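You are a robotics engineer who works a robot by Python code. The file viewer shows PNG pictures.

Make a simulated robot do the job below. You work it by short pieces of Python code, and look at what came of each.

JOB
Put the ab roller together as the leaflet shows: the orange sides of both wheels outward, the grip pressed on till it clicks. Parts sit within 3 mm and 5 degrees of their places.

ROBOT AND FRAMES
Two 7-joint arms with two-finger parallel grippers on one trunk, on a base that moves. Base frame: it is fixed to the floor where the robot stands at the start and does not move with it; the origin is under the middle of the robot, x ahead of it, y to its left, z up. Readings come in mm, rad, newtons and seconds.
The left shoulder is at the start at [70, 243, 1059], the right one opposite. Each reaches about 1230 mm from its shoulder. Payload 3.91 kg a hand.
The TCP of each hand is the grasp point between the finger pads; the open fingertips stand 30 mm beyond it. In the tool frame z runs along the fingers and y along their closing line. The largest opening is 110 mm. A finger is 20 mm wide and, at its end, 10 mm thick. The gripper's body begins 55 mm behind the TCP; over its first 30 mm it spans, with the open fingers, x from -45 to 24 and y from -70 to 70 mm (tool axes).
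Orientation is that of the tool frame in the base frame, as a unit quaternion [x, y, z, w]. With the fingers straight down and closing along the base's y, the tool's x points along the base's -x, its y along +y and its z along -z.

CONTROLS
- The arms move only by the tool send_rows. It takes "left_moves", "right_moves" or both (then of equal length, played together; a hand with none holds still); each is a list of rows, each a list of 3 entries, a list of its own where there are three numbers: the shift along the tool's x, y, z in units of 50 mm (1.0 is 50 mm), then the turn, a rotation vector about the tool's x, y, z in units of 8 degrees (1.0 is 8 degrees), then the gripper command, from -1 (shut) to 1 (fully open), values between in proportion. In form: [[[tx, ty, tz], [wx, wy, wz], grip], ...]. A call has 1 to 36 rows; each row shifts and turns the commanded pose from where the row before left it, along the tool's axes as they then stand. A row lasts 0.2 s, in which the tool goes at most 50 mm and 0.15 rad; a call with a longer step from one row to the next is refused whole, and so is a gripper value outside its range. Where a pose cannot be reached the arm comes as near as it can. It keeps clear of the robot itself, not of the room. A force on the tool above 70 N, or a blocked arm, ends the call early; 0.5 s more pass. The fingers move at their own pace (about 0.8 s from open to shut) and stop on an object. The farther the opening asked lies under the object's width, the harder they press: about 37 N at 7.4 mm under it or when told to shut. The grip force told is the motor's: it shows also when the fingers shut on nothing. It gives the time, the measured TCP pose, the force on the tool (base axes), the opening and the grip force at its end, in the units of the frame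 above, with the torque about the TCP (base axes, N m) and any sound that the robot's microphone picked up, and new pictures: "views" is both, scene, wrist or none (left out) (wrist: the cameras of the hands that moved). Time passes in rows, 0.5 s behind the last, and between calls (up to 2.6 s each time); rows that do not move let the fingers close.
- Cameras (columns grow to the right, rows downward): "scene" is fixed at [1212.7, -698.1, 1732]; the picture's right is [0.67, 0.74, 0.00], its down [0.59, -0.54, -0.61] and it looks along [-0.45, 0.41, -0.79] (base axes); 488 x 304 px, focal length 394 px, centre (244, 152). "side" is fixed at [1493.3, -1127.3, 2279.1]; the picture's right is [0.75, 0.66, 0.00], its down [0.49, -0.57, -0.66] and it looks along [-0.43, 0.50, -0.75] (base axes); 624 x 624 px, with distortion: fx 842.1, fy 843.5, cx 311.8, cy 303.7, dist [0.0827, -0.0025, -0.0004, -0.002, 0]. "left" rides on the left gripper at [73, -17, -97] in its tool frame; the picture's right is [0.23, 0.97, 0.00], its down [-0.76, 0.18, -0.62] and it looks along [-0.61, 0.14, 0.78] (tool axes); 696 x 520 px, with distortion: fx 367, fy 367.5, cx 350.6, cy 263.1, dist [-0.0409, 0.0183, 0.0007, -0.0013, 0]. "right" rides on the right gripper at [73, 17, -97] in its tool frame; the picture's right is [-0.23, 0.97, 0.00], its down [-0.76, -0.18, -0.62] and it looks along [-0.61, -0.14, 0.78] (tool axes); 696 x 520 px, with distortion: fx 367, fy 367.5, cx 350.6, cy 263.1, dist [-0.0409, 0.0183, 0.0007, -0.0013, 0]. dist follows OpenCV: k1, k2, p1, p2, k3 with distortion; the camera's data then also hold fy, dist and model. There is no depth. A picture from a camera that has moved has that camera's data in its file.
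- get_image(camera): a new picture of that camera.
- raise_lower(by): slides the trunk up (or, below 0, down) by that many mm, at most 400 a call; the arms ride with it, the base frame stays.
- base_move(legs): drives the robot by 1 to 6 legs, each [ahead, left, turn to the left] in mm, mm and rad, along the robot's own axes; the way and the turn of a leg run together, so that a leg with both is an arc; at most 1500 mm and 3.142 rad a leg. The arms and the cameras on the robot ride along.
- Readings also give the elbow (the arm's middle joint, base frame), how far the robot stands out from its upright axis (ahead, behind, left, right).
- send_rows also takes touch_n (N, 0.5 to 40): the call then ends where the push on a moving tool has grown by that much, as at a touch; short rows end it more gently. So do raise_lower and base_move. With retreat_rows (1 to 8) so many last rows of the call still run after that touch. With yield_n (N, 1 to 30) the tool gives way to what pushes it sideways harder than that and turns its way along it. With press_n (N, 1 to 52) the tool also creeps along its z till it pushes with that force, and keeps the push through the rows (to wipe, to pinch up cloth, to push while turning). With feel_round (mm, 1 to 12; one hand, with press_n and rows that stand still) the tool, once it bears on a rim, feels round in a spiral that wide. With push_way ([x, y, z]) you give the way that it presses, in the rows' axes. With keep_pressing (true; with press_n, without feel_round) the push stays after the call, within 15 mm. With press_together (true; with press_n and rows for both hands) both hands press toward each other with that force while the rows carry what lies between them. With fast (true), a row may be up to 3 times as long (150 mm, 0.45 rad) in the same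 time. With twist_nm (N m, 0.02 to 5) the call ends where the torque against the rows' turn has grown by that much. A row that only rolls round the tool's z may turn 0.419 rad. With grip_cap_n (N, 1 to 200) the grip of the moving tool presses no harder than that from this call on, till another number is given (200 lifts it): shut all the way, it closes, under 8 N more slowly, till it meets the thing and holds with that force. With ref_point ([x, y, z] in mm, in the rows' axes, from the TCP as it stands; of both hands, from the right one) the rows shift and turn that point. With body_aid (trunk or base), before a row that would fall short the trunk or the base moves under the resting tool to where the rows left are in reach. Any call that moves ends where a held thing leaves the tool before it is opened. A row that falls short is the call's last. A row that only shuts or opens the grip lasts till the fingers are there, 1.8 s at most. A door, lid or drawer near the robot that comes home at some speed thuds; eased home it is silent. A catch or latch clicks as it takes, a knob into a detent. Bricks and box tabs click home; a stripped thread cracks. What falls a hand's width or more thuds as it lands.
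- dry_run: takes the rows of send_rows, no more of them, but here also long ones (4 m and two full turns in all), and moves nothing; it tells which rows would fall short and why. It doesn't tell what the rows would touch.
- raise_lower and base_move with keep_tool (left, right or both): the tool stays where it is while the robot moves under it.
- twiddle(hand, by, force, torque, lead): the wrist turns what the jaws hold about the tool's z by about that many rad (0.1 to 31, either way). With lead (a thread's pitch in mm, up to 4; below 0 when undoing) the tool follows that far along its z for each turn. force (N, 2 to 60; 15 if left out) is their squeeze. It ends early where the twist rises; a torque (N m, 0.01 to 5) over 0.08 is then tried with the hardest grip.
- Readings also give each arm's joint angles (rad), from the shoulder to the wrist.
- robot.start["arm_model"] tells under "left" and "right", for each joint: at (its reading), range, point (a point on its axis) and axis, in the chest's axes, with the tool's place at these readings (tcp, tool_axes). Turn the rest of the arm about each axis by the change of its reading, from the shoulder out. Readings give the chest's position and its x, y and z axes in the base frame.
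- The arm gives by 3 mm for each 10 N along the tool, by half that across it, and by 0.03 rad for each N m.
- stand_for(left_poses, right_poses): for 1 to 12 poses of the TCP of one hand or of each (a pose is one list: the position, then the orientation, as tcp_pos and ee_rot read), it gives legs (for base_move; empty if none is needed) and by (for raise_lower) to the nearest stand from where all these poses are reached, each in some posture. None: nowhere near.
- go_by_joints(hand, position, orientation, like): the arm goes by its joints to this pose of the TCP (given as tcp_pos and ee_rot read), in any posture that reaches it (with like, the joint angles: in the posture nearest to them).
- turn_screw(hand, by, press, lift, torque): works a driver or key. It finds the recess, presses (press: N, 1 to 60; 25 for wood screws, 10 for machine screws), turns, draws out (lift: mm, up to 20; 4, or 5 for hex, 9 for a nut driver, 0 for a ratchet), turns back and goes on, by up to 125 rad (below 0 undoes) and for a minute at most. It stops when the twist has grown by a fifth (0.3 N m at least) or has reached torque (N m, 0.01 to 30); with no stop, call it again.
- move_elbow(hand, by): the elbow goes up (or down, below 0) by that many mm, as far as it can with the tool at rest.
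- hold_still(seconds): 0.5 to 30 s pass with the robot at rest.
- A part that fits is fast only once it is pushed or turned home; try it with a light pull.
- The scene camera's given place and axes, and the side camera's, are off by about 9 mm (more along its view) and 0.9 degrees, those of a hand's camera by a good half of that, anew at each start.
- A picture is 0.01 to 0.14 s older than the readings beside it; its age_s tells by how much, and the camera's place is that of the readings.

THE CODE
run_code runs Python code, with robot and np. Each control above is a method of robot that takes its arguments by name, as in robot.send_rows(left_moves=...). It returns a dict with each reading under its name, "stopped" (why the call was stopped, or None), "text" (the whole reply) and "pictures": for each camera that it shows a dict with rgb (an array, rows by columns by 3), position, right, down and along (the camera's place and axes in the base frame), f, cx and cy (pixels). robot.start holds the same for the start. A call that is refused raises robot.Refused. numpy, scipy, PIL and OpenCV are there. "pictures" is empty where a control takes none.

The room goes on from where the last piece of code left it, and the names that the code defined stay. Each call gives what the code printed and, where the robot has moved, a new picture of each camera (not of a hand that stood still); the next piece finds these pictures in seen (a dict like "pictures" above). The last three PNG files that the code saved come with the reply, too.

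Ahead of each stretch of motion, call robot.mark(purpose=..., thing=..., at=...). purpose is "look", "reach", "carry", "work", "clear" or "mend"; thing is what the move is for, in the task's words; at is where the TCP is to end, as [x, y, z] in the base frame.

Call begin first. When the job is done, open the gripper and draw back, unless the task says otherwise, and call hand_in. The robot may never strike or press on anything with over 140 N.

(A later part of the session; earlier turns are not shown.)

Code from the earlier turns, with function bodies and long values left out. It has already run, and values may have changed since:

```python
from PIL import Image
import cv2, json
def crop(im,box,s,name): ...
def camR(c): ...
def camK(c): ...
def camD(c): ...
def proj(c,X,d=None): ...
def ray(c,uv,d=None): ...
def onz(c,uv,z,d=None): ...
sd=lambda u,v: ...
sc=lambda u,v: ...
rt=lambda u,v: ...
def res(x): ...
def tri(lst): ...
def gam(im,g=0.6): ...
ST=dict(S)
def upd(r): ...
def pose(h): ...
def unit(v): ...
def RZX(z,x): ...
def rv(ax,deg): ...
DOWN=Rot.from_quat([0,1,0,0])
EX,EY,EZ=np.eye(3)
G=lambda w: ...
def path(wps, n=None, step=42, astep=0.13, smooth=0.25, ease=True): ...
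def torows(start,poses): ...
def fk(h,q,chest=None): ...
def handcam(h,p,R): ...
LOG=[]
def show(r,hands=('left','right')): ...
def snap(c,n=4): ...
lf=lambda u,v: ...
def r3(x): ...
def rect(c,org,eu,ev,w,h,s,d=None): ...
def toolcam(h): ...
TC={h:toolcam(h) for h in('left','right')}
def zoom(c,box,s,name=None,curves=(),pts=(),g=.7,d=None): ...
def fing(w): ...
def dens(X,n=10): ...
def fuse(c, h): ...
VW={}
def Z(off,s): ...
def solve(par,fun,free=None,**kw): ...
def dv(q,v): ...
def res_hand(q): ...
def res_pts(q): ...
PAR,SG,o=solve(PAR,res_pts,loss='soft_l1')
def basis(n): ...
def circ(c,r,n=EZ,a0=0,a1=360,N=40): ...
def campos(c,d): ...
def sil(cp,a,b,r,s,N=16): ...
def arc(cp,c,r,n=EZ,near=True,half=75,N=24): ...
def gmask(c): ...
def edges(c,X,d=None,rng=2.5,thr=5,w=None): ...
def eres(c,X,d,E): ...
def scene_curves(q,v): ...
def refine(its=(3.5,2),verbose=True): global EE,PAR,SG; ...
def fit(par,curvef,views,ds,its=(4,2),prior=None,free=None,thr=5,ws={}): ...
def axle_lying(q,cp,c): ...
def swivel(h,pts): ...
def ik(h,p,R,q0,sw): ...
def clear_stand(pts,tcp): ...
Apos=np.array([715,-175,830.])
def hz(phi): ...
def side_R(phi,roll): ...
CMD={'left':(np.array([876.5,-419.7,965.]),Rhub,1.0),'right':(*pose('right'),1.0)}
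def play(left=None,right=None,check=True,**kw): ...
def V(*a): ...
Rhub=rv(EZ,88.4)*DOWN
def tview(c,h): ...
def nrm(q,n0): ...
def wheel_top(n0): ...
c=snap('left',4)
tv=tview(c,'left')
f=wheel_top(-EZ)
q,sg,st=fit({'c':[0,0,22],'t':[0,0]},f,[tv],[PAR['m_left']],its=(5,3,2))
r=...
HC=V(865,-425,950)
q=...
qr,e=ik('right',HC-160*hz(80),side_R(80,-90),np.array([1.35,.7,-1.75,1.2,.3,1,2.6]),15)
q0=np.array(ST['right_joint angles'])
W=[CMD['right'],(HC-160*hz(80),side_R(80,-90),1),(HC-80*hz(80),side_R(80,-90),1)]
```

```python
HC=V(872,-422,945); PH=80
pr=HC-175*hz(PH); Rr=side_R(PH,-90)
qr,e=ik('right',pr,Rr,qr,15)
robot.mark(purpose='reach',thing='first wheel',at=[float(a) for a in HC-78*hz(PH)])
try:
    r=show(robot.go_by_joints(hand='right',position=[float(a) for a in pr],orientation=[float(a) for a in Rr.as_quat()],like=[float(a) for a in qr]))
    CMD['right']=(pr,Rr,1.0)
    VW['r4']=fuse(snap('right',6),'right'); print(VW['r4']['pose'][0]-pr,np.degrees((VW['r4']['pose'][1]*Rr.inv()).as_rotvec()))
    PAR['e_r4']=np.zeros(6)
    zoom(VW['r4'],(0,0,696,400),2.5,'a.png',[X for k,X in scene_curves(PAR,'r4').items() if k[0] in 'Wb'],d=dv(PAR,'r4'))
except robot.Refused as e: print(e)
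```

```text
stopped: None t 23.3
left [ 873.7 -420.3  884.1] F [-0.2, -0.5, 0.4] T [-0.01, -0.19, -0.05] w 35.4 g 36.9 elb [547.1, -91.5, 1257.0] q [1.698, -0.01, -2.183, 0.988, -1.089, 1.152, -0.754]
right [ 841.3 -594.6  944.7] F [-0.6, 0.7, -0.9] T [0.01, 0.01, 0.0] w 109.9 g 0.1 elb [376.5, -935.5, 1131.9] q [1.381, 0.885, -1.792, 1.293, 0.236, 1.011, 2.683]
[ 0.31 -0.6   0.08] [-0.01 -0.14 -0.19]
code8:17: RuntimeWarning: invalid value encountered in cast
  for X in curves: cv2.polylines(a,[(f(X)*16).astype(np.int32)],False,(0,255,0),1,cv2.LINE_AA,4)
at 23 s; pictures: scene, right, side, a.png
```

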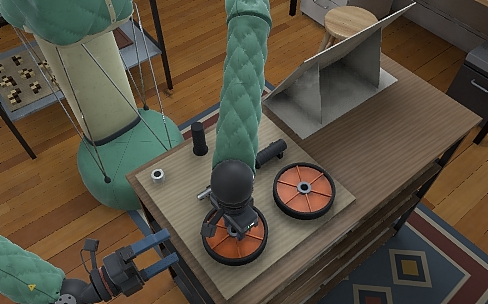

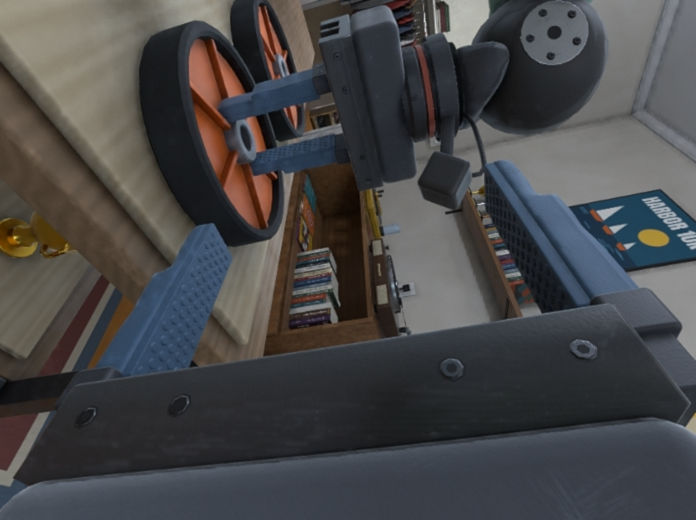

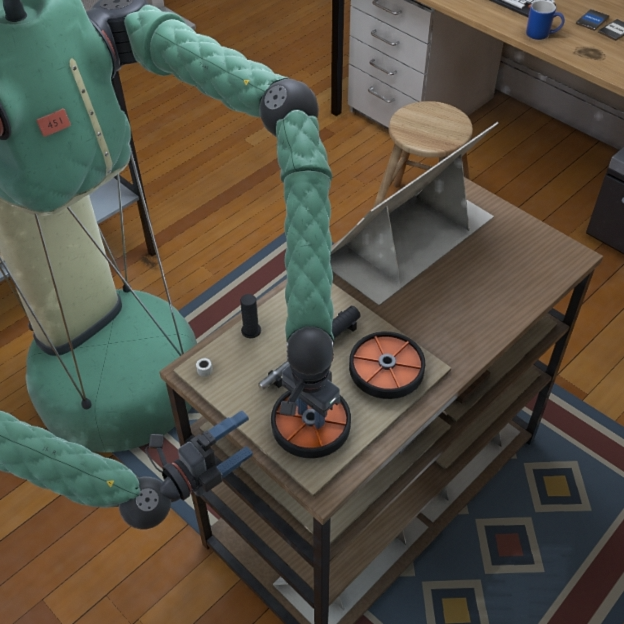

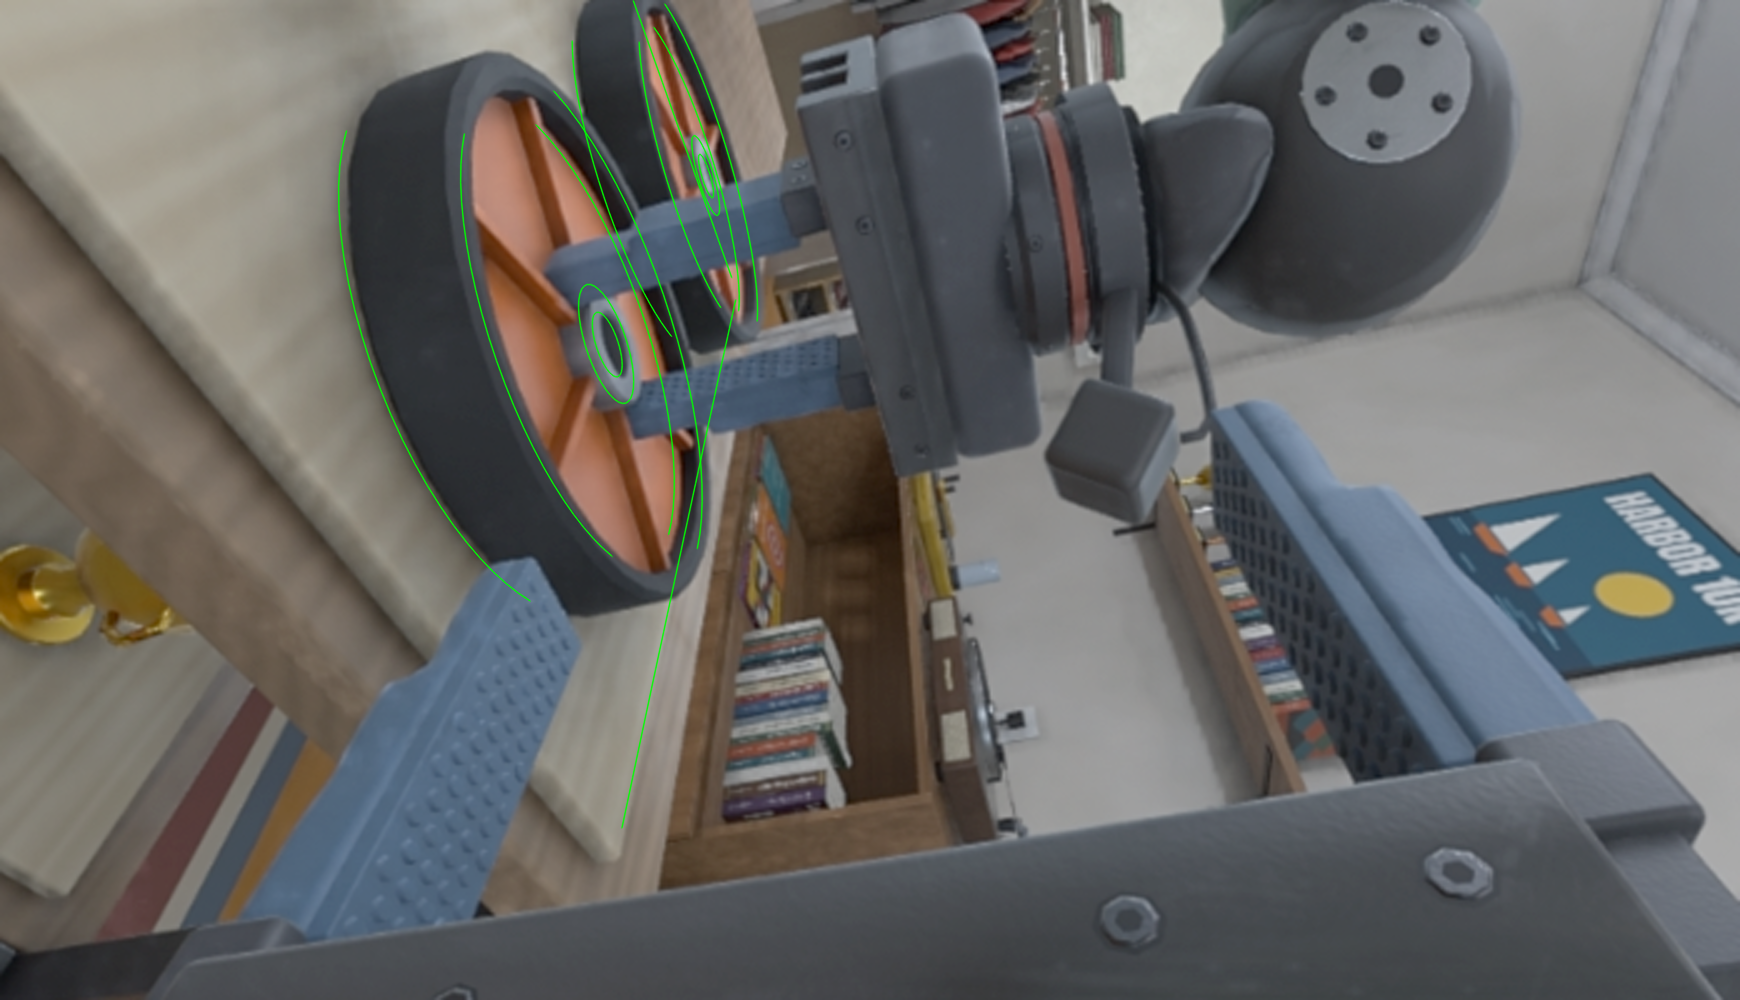

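```python
c=snap('left',4); VW['l6']=fuse(c,'left'); PAR['e_l6']=np.zeros(6)
q,sg,st=fit({'c':[0,0,22],'t':[0,0]},wheel_top(-EZ),[tview(c,'left')],[PAR['m_left']],its=(5,3,2)); print(q['c'],np.degrees(q['t']))
p,R,_=CMD['left']
robot.mark(purpose='carry',thing='first wheel',at=[872,-422,982])
r=play(left=[(p+[0,0,4],R,-1),(p+[0,0,14],R,-1),(V(874.5,-420,917),R,-1),(V(873.5,-421,945),R,-1),(V(872.5,-421.7,970),R,-1),(V(872,-422,982),R,-1)])
def tool2base(h,c,X,n=None):
    p,R=fuse(c,h)['pose']; return (p+R.apply(X),R.apply(n)) if n is not None else p+R.apply(X)
cl=snap('left',4); cr=snap('right',4)
q,sg,st=fit(q,wheel_top(-EZ),[tview(cl,'left')],[PAR['m_left']],its=(6,3,2)); print(q['c'],np.degrees(q['t']),st)
wc,wn=tool2base('left',cl,q['c'],nrm(q,-EZ)); print(wc,wn*57.3)
crf=fuse(cr,'right')
zoom(crf,(130,0,560,330),4,'a.png',[circ(wc-1.4*wn,79.7,wn,N=90),circ(wc-27.4*wn,79.7,wn,N=90)],d=PAR['m_right']);
```

```text
[-0.68  0.17 22.32] [-0.35  0.06]
stopped: None t 25.0
left [ 873.  -422.8  981.7] F [-1.2, -0.4, -1.2] T [-0.01, 0.0, 0.01] w 35.4 g 36.8 elb [539.2, -78.4, 1310.9] q [1.798, 0.016, -2.126, 1.031, -1.065, 1.244, -0.742]
right [ 841.4 -594.5  944.8] F [0.0, 0.3, 0.2] T [0.0, 0.0, 0.05] w 109.9 g 0.0 elb [376.5, -935.5, 1131.9] q [1.381, 0.885, -1.792, 1.293, 0.236, 1.011, 2.683]
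   left joints allow a turn about the tool's z of : [2.269, -3.84]
   left fused [ 873.66 -422.92  981.83] off plan [ 1.66 -0.92 -0.17] [-0.06  0.25 -0.42]
[-0.67  0.14 22.34] [-0.33  0.07] [{'bore': (23, 0.1), 'hub': (17, 0.19), 'tyre': (29, 0.49), 'web': (41, 0.28)}]
[ 873.5  -422.21  959.49] [ 0.17  0.23 57.3 ]
at 25 s; pictures: scene, left, side, a.png
```

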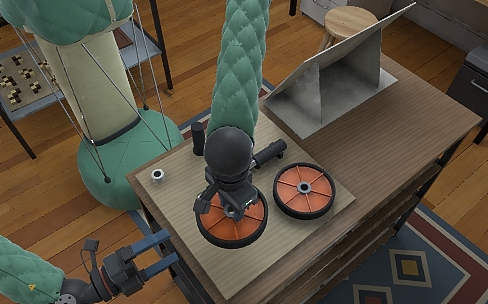

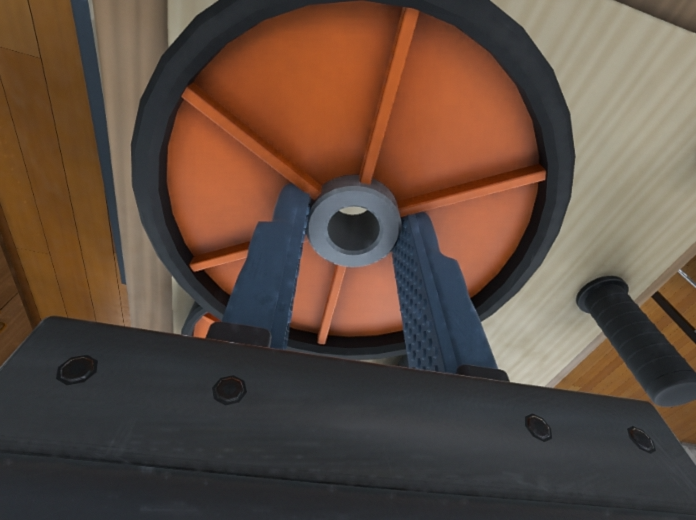

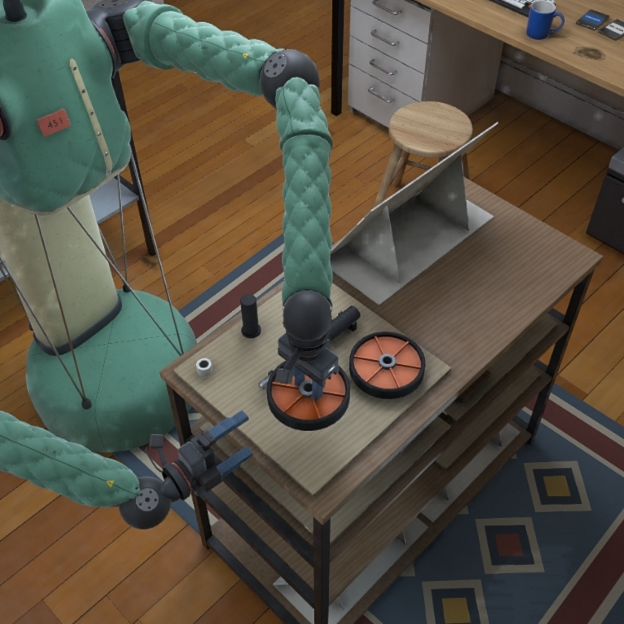

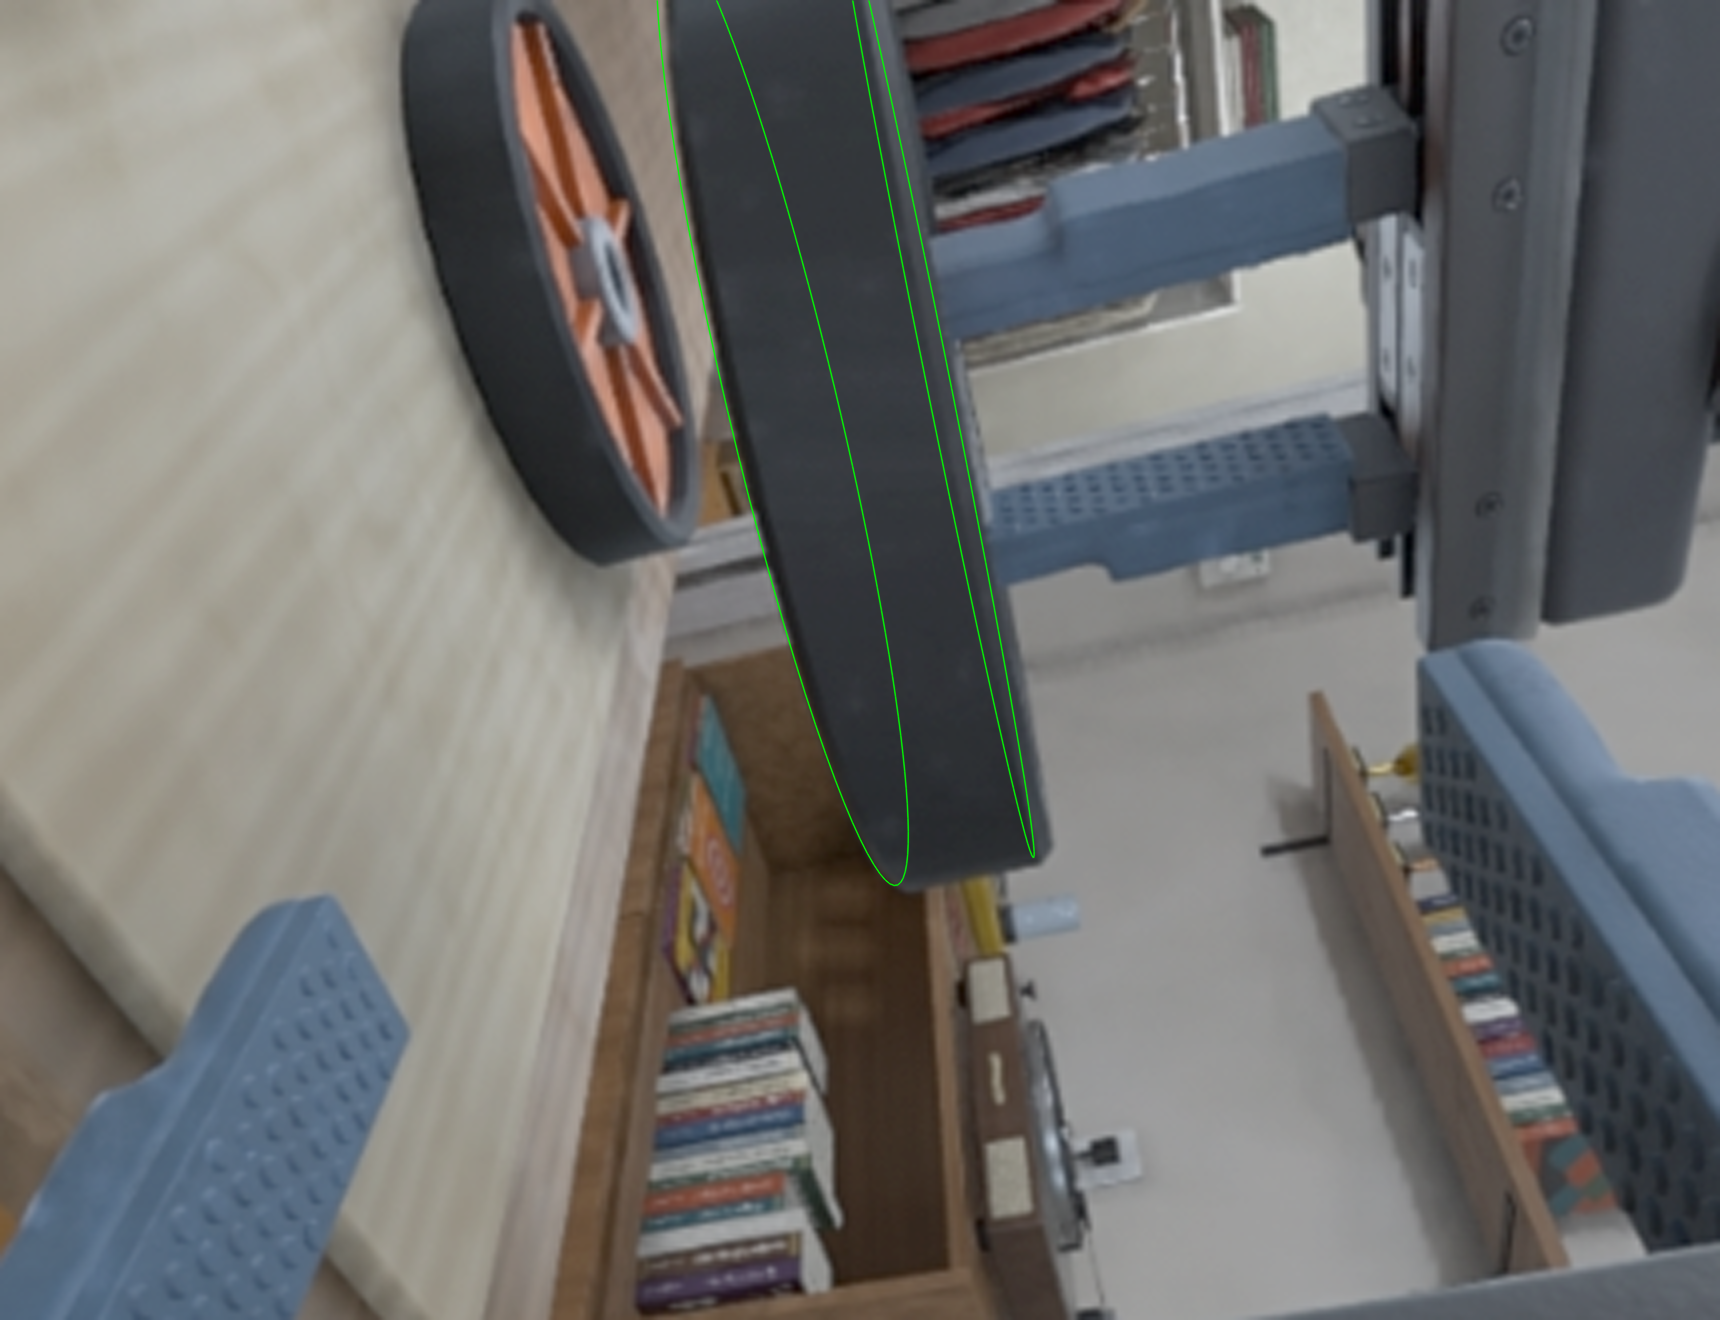

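```python
HC=V(873.7,-422.2,946)
pt=HC-76*hz(PH)
robot.mark(purpose='reach',thing='first wheel',at=[float(a) for a in pt])
r=play(right=path([CMD['right'],(pt,Rr,G(52))],n=5))
def wheel_side(n0,T=28.):
    def f(q,cp,c):
        n=nrm(q,n0); o=q['c']; t=q['T'][0]/2; C={}
        for s in(1,-1):
            above=s*((cp-o)@n)>t
            C['e%d'%s]=arc(cp,o+s*t*n,78.7,n,near=not above,half=130 if above else 55,N=70)
            C['s%d'%s]=sil(cp,o-(t-3)*n,o+(t-3)*n,79.7,s,10)
        return C
    return f
cl=snap('left',4); cr=snap('right',4)
q,sg,st=fit(q,wheel_top(-EZ),[tview(cl,'left')],[PAR['m_left']],its=(3,2)); print(q['c'],np.degrees(q['t']))
wc,wn=tool2base('left',cl,q['c'],nrm(q,-EZ)); p,R=fuse(cr,'right')['pose']
wct=R.inv().apply(wc-14*wn-p); wnt=R.inv().apply(wn); print(wc,wct,wnt*57.3)
tv=tview(cr,'right')
zoom(tv,(130,0,560,380),3.5,'a.png',[circ(wct+s*14*wnt,78.7,wnt,N=90) for s in(1,-1)],d=PAR['m_right']);
```

```text
stopped: None t 26.4
left [ 873.  -423.2  981.6] F [0.3, 0.8, -1.8] T [-0.02, 0.05, -0.02] w 35.4 g 36.7 elb [539.2, -78.4, 1310.9] q [1.799, 0.016, -2.126, 1.033, -1.065, 1.244, -0.74]
right [ 861.7 -497.3  945.6] F [0.0, 0.3, 0.0] T [0.0, 0.0, -0.02] w 52.4 g 0.0 elb [411.1, -894.7, 1120.1] q [1.37, 0.777, -1.765, 1.299, 0.243, 0.901, 2.683]
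   right joints allow a turn about the tool's z of : [0.698, -6.283]
   right fused [ 861.77 -497.82  945.56] off plan [ 1.27 -0.78 -0.44] [-0.21  0.12  0.09]
[-0.68  0.15 22.35] [-0.33  0.06]
[ 873.45 -422.58  959.38] [ 1.49  0.13 76.05] [-0.06 57.3   0.07]
at 26 s; pictures: scene, right, side, a.png
```

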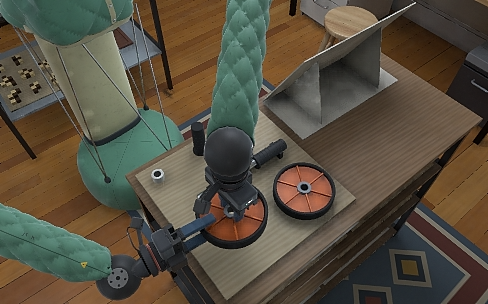

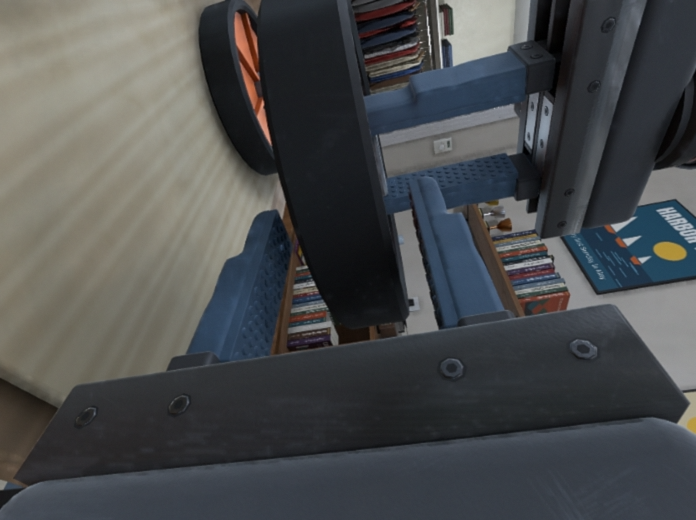

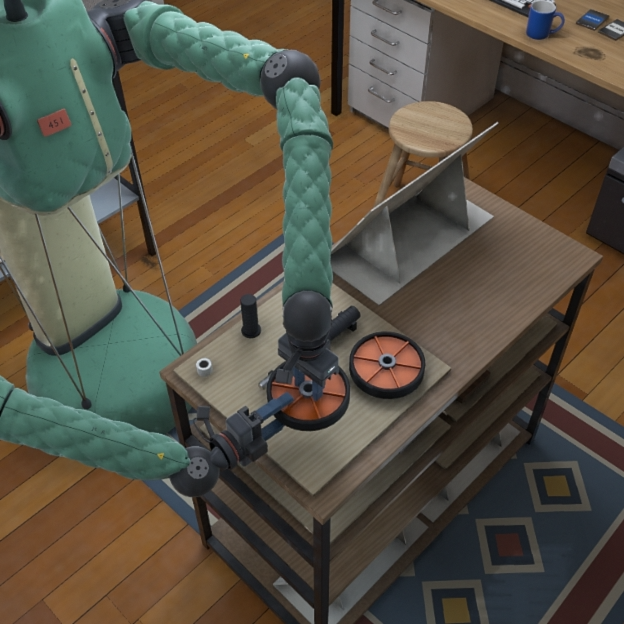

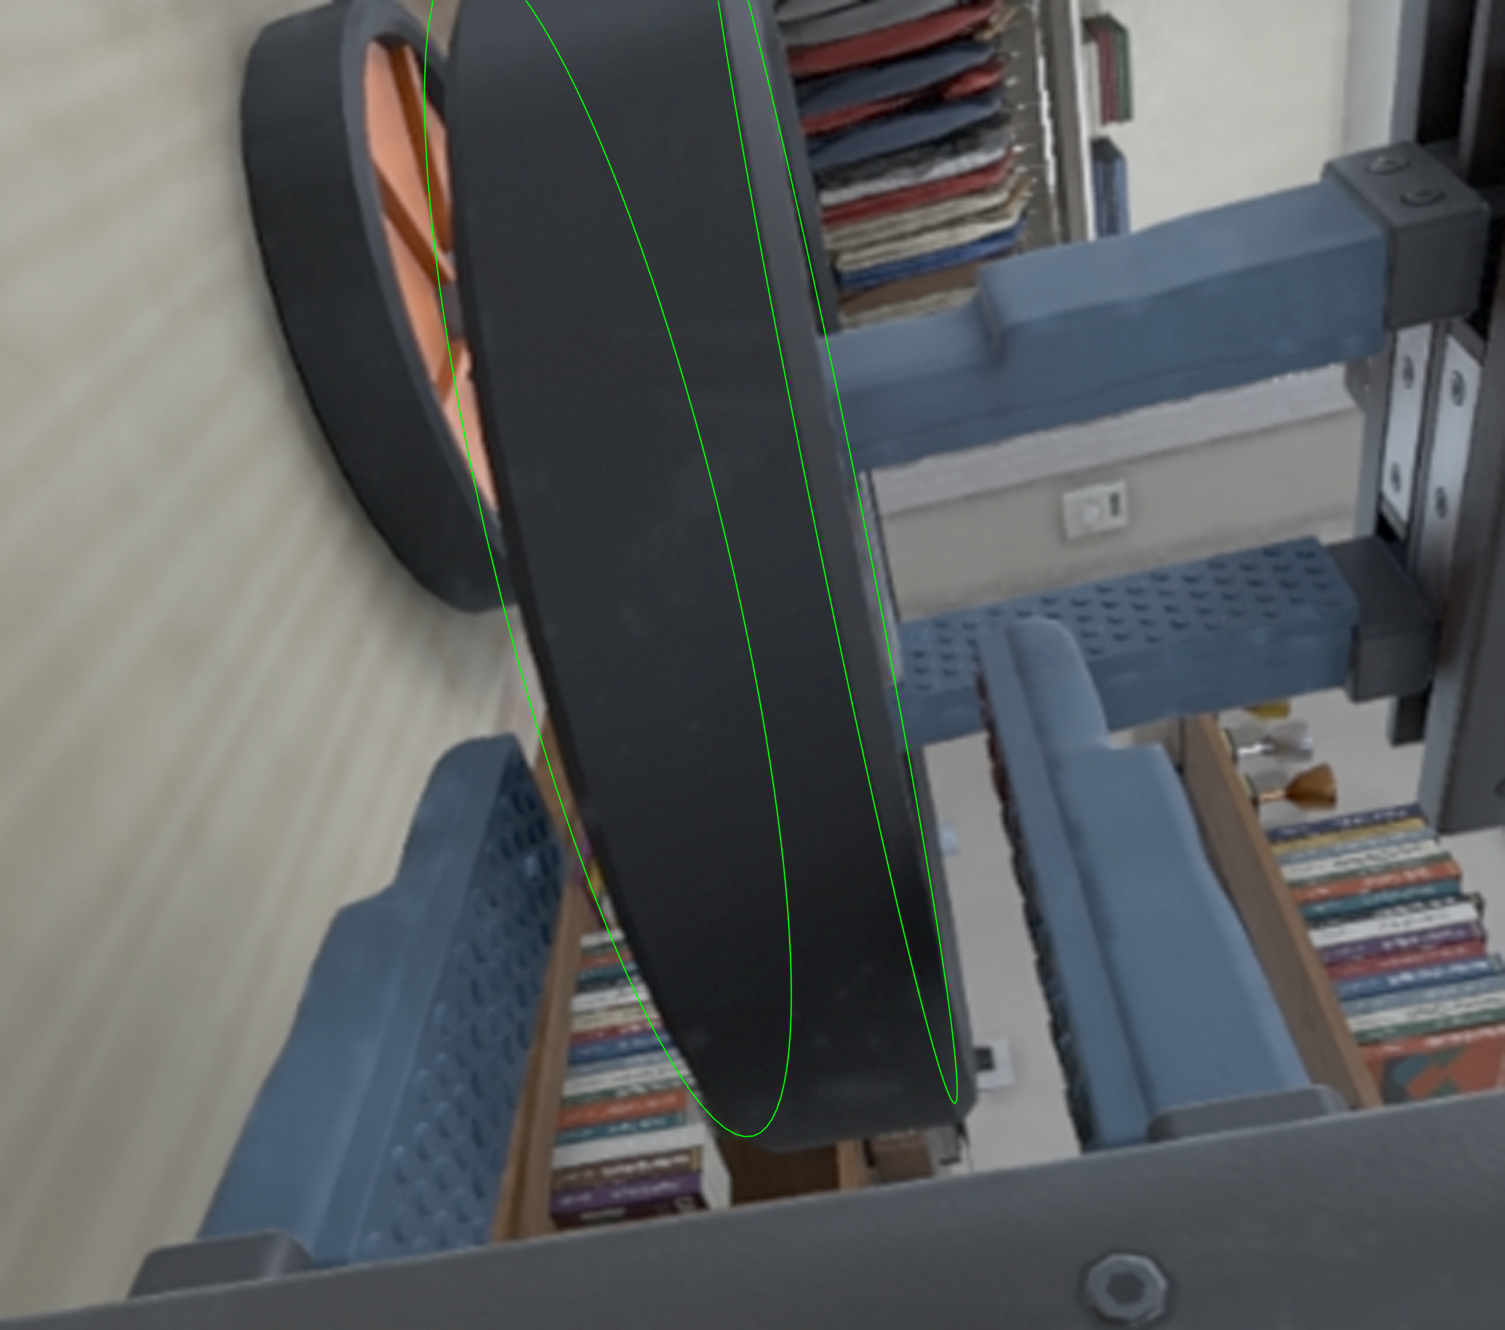

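```python
qs,sg,st=fit({'c':[.7,1.4,76],'t':[0,0],'T':[28]},wheel_side(EY),[tv],[PAR['m_right']],its=(4,2),prior=lambda q:[(q['c'][2]-76)/1,(q['c'][0]-1.3)/1,q['t'][0]/.01,q['t'][1]/.01]); print(qs,np.degrees(qs['t']),sg,st)
p,R,g=CMD['right']
r=play(right=[(p+[0,0,1.3],R,G(40)),(p+[0,0,1.3],R,-1),(p+[0,0,1.3],R,-1)])
def wheel_by_left():
    global q
    cl=snap('left',4); cr=snap('right',4)
    q,sg,st=fit(q,wheel_top(-EZ),[tview(cl,'left')],[PAR['m_left']],its=(5,3,2))
    wc,wn=tool2base('left',cl,q['c'],nrm(q,-EZ)); p,R=fuse(cr,'right')['pose']
    wct=R.inv().apply(wc-14*wn-p); wnt=R.inv().apply(wn); print(q['c'],np.degrees(q['t']),wc,'in right',wct,wnt*57.3); return cl,cr
wheel_by_left()
if 23<r['right_gripper_width']<30 and r['right_grasp_force']>30:
    p,R,g=CMD['left']
    robot.mark(purpose='clear',thing='first wheel',at=[872,-422,1010])
    r=play(left=[(p,R,G(50))])
    cl,cr=wheel_by_left(); W1ref=cr
    tv=tview(cr,'right')
    qs,sg,st=fit(qs,wheel_side(EY),[tv],[PAR['m_right']],its=(6,3,2),prior=lambda q:[(q['c'][2]-76)/1,(q['c'][0]-1.3)/1,q['t'][0]/.03,q['t'][1]/.03]); print(qs,np.degrees(qs['t']),sg,st)
    zoom(tv,(130,0,560,380),3.5,'a.png',wheel_side(EY)(qs,campos(tv,PAR['m_right']),0).values(),d=PAR['m_right'])
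```

```text
{'c': array([ 0.26,  2.59, 75.16]), 't': array([0.  , 0.01]), 'T': array([29.02])} [0.03 0.3 ] {'c': array([0.42, 0.13, 0.44]), 't': array([0., 0.]), 'T': array([0.33])} [{'e1': (35, 0.19), 's1': (8, 0.32), 'e-1': (57, 0.24)}]
stopped: None t 27.2
left [ 872.8 -423.2  981.9] F [-0.5, -1.6, -0.8] T [0.0, 0.05, 0.01] w 35.4 g 37.0 elb [539.2, -78.4, 1310.9] q [1.799, 0.016, -2.126, 1.033, -1.065, 1.244, -0.742]
right [ 862.1 -497.2  945.6] F [0.6, 1.9, -1.0] T [-0.1, -0.01, -0.03] w 29.6 g 37.0 elb [414.2, -892.9, 1122.4] q [1.372, 0.778, -1.765, 1.3, 0.243, 0.899, 2.684]
   left_mean force : [-0.55, -0.63, -1.83]
   right_mean force : [0.79, 0.65, -0.19]
   right joints allow a turn about the tool's z of : [0.698, -6.283]
   right fused [ 862.18 -497.35  946.29] off plan [ 1.67 -0.31 -1.01] [-0.07  0.02  0.02]
[-0.66  0.17 22.35] [0.05 0.  ] [ 873.2  -422.65  959.72] in right [ 2.12 -0.48 75.5 ] [-0.13 57.3  -0.14]
stopped: None t 27.8
left [ 873.2 -422.6  981.8] F [0.2, 0.6, 0.5] T [0.0, 0.01, 0.03] w 50.2 g 0.0 elb [539.2, -78.4, 1310.9] q [1.799, 0.016, -2.126, 1.033, -1.065, 1.244, -0.742]
right [ 862.  -497.7  945.2] F [0.5, 0.1, 0.1] T [-0.14, 0.03, 0.03] w 29.6 g 36.5 elb [414.2, -892.9, 1122.4] q [1.374, 0.778, -1.766, 1.3, 0.241, 0.899, 2.684]
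   left_mean force : [-0.84, -0.51, -0.45]
   right_mean force : [0.49, 0.44, -0.1]
   left joints allow a turn about the tool's z of : [2.269, -3.84]
   left fused [ 873.84 -422.7   981.93] off plan [ 1.84 -0.7  -0.07] [-0.05  0.21 -0.44]
[ 0.44  0.74 22.77] [-0.13  0.06] [ 873.07 -423.08  959.17] in right [ 2.13 -0.34 75.55] [-0.14 57.3  -0.25]
{'c': array([ 0.29,  0.65, 75.3 ]), 't': array([-0.,  0.]), 'T': array([30.08])} [-0.28  0.25] {'c': array([0.68, 0.16, 0.64]), 't': array([0.  , 0.01]), 'T': array([1.03])} [{'e1': (15, 0.16), 's1': (8, 0.29), 'e-1': (42, 0.31)}]
at 28 s; pictures: scene, right, left, side, a.png
```

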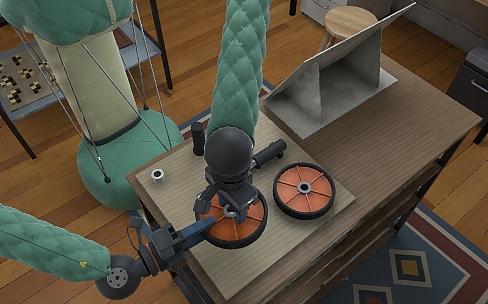

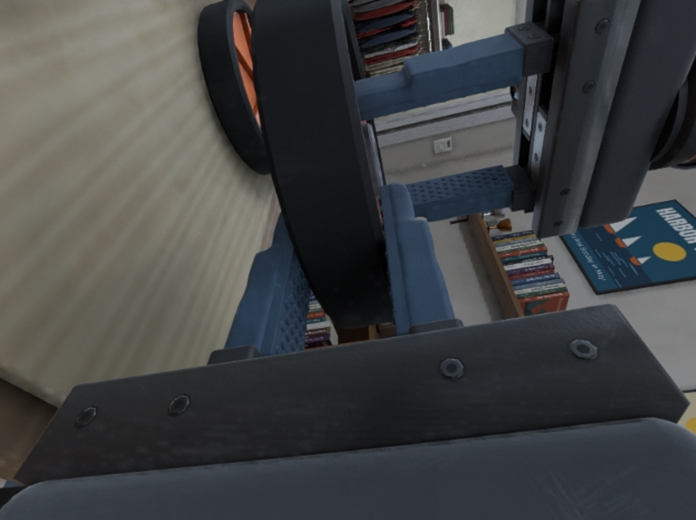

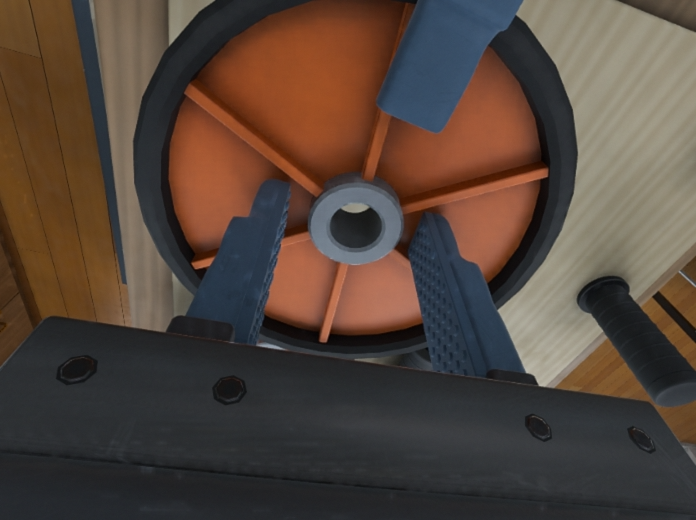

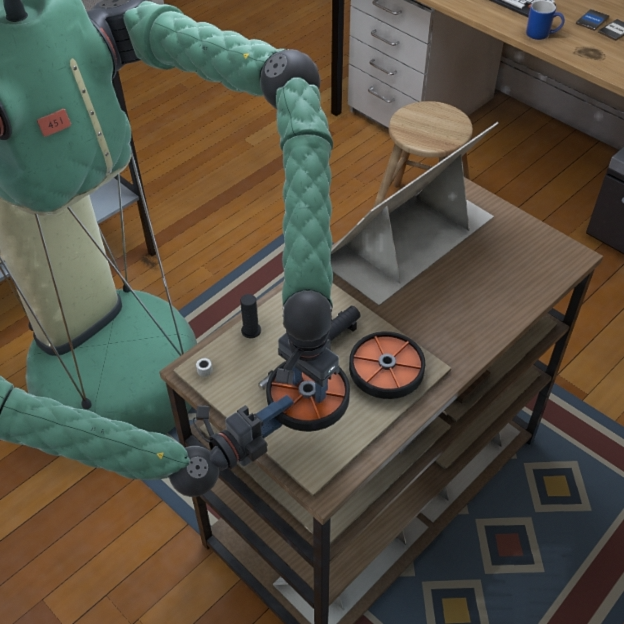

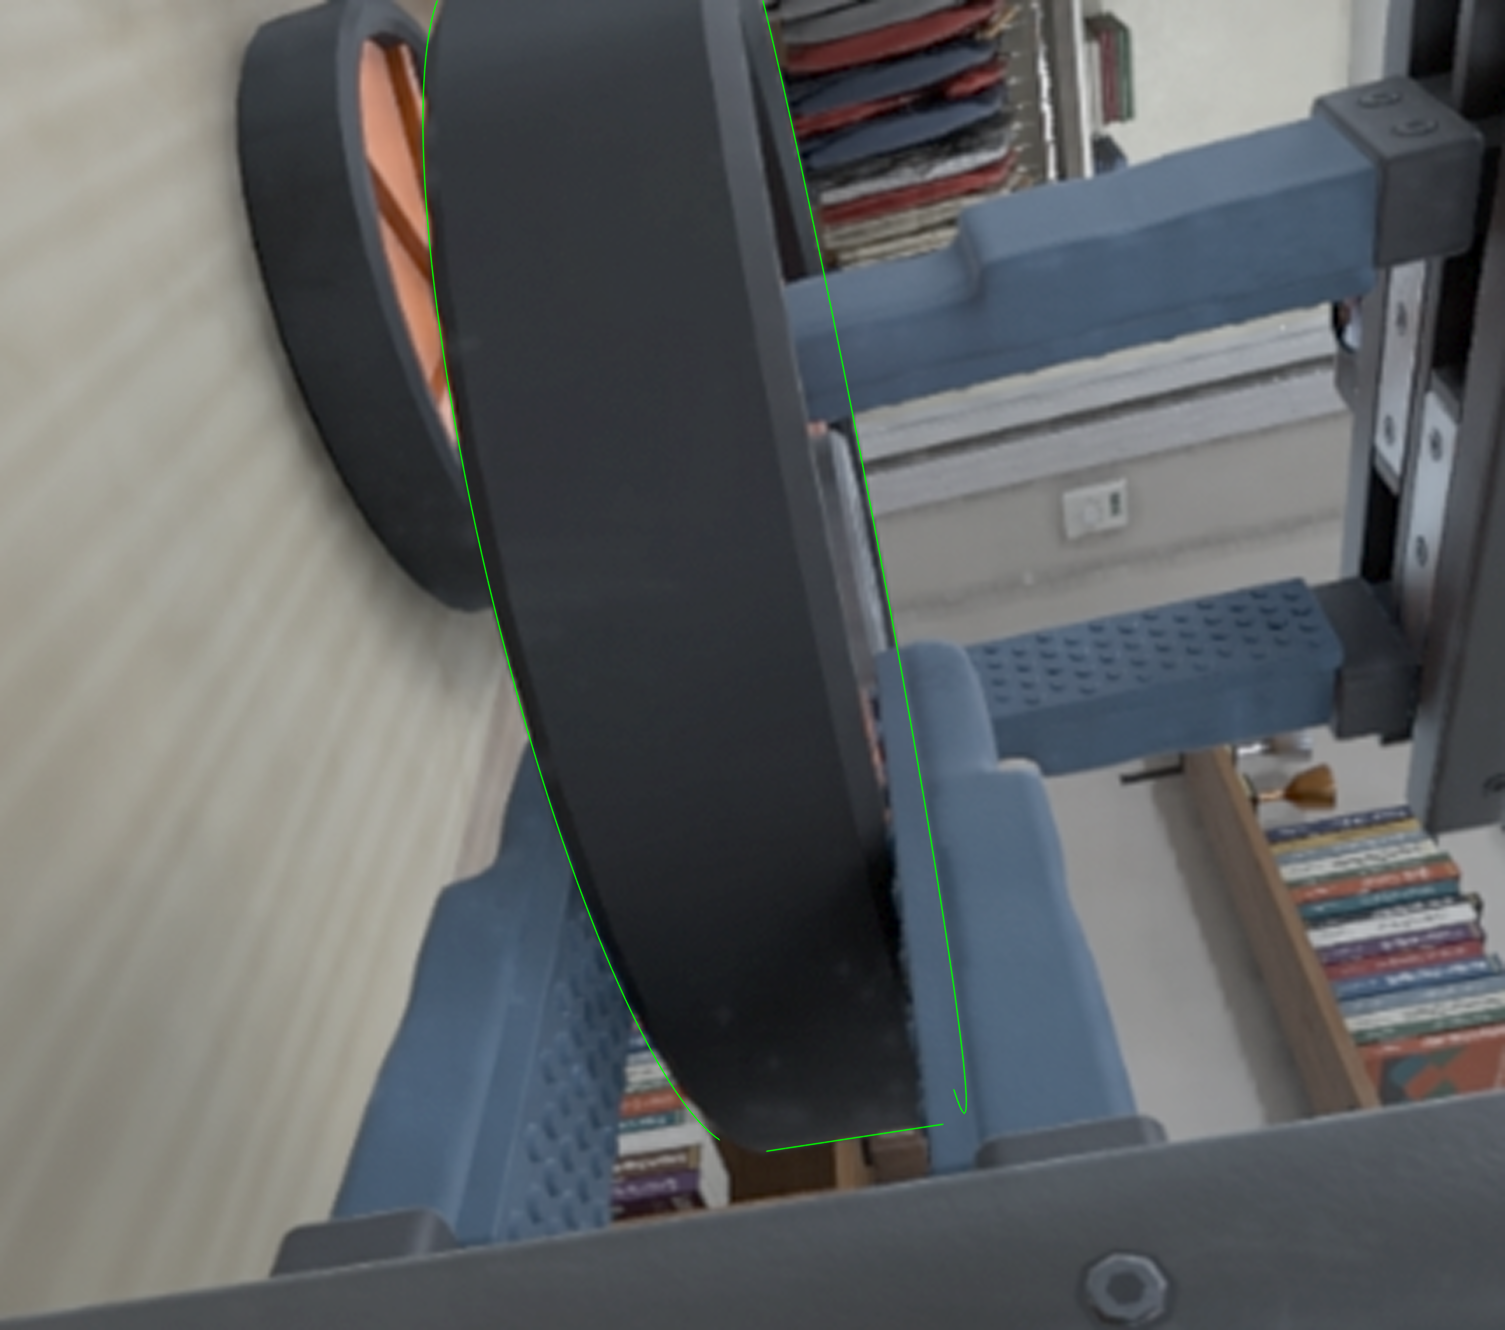

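```python
clf=fuse(cl,'left'); p,R=fuse(cr,'right')['pose']
ims_=[]
for y in(15,21):
    a=gam(rect(clf,p+R.apply([40,y,-10]),R.apply(-EX),R.apply(EZ),80,115,10,PAR['m_left']),.7).copy()
    for x in(-10,0,10): cv2.line(a,(int((40-x)*10),0),(int((40-x)*10),1150),(0,255,0),1)
    for z in(30,75.5): cv2.line(a,(0,int((z+10)*10)),(800,int((z+10)*10)),(0,255,0),1)
    ims_.append(a)
Image.fromarray(np.hstack(ims_)).save('a.png')
# wrist ball size
c=VW['r4']; d=dv(PAR,'r4'); ctr=np.array([874.5,-420,883.5+190])
zoom(c,(400,0,660,220),5,'b.png',[circ(ctr,rr,campos(c,d)-ctr,N=60) for rr in(50,60)],d=d);
```

```text
at 28 s; pictures: a.png, b.png
```

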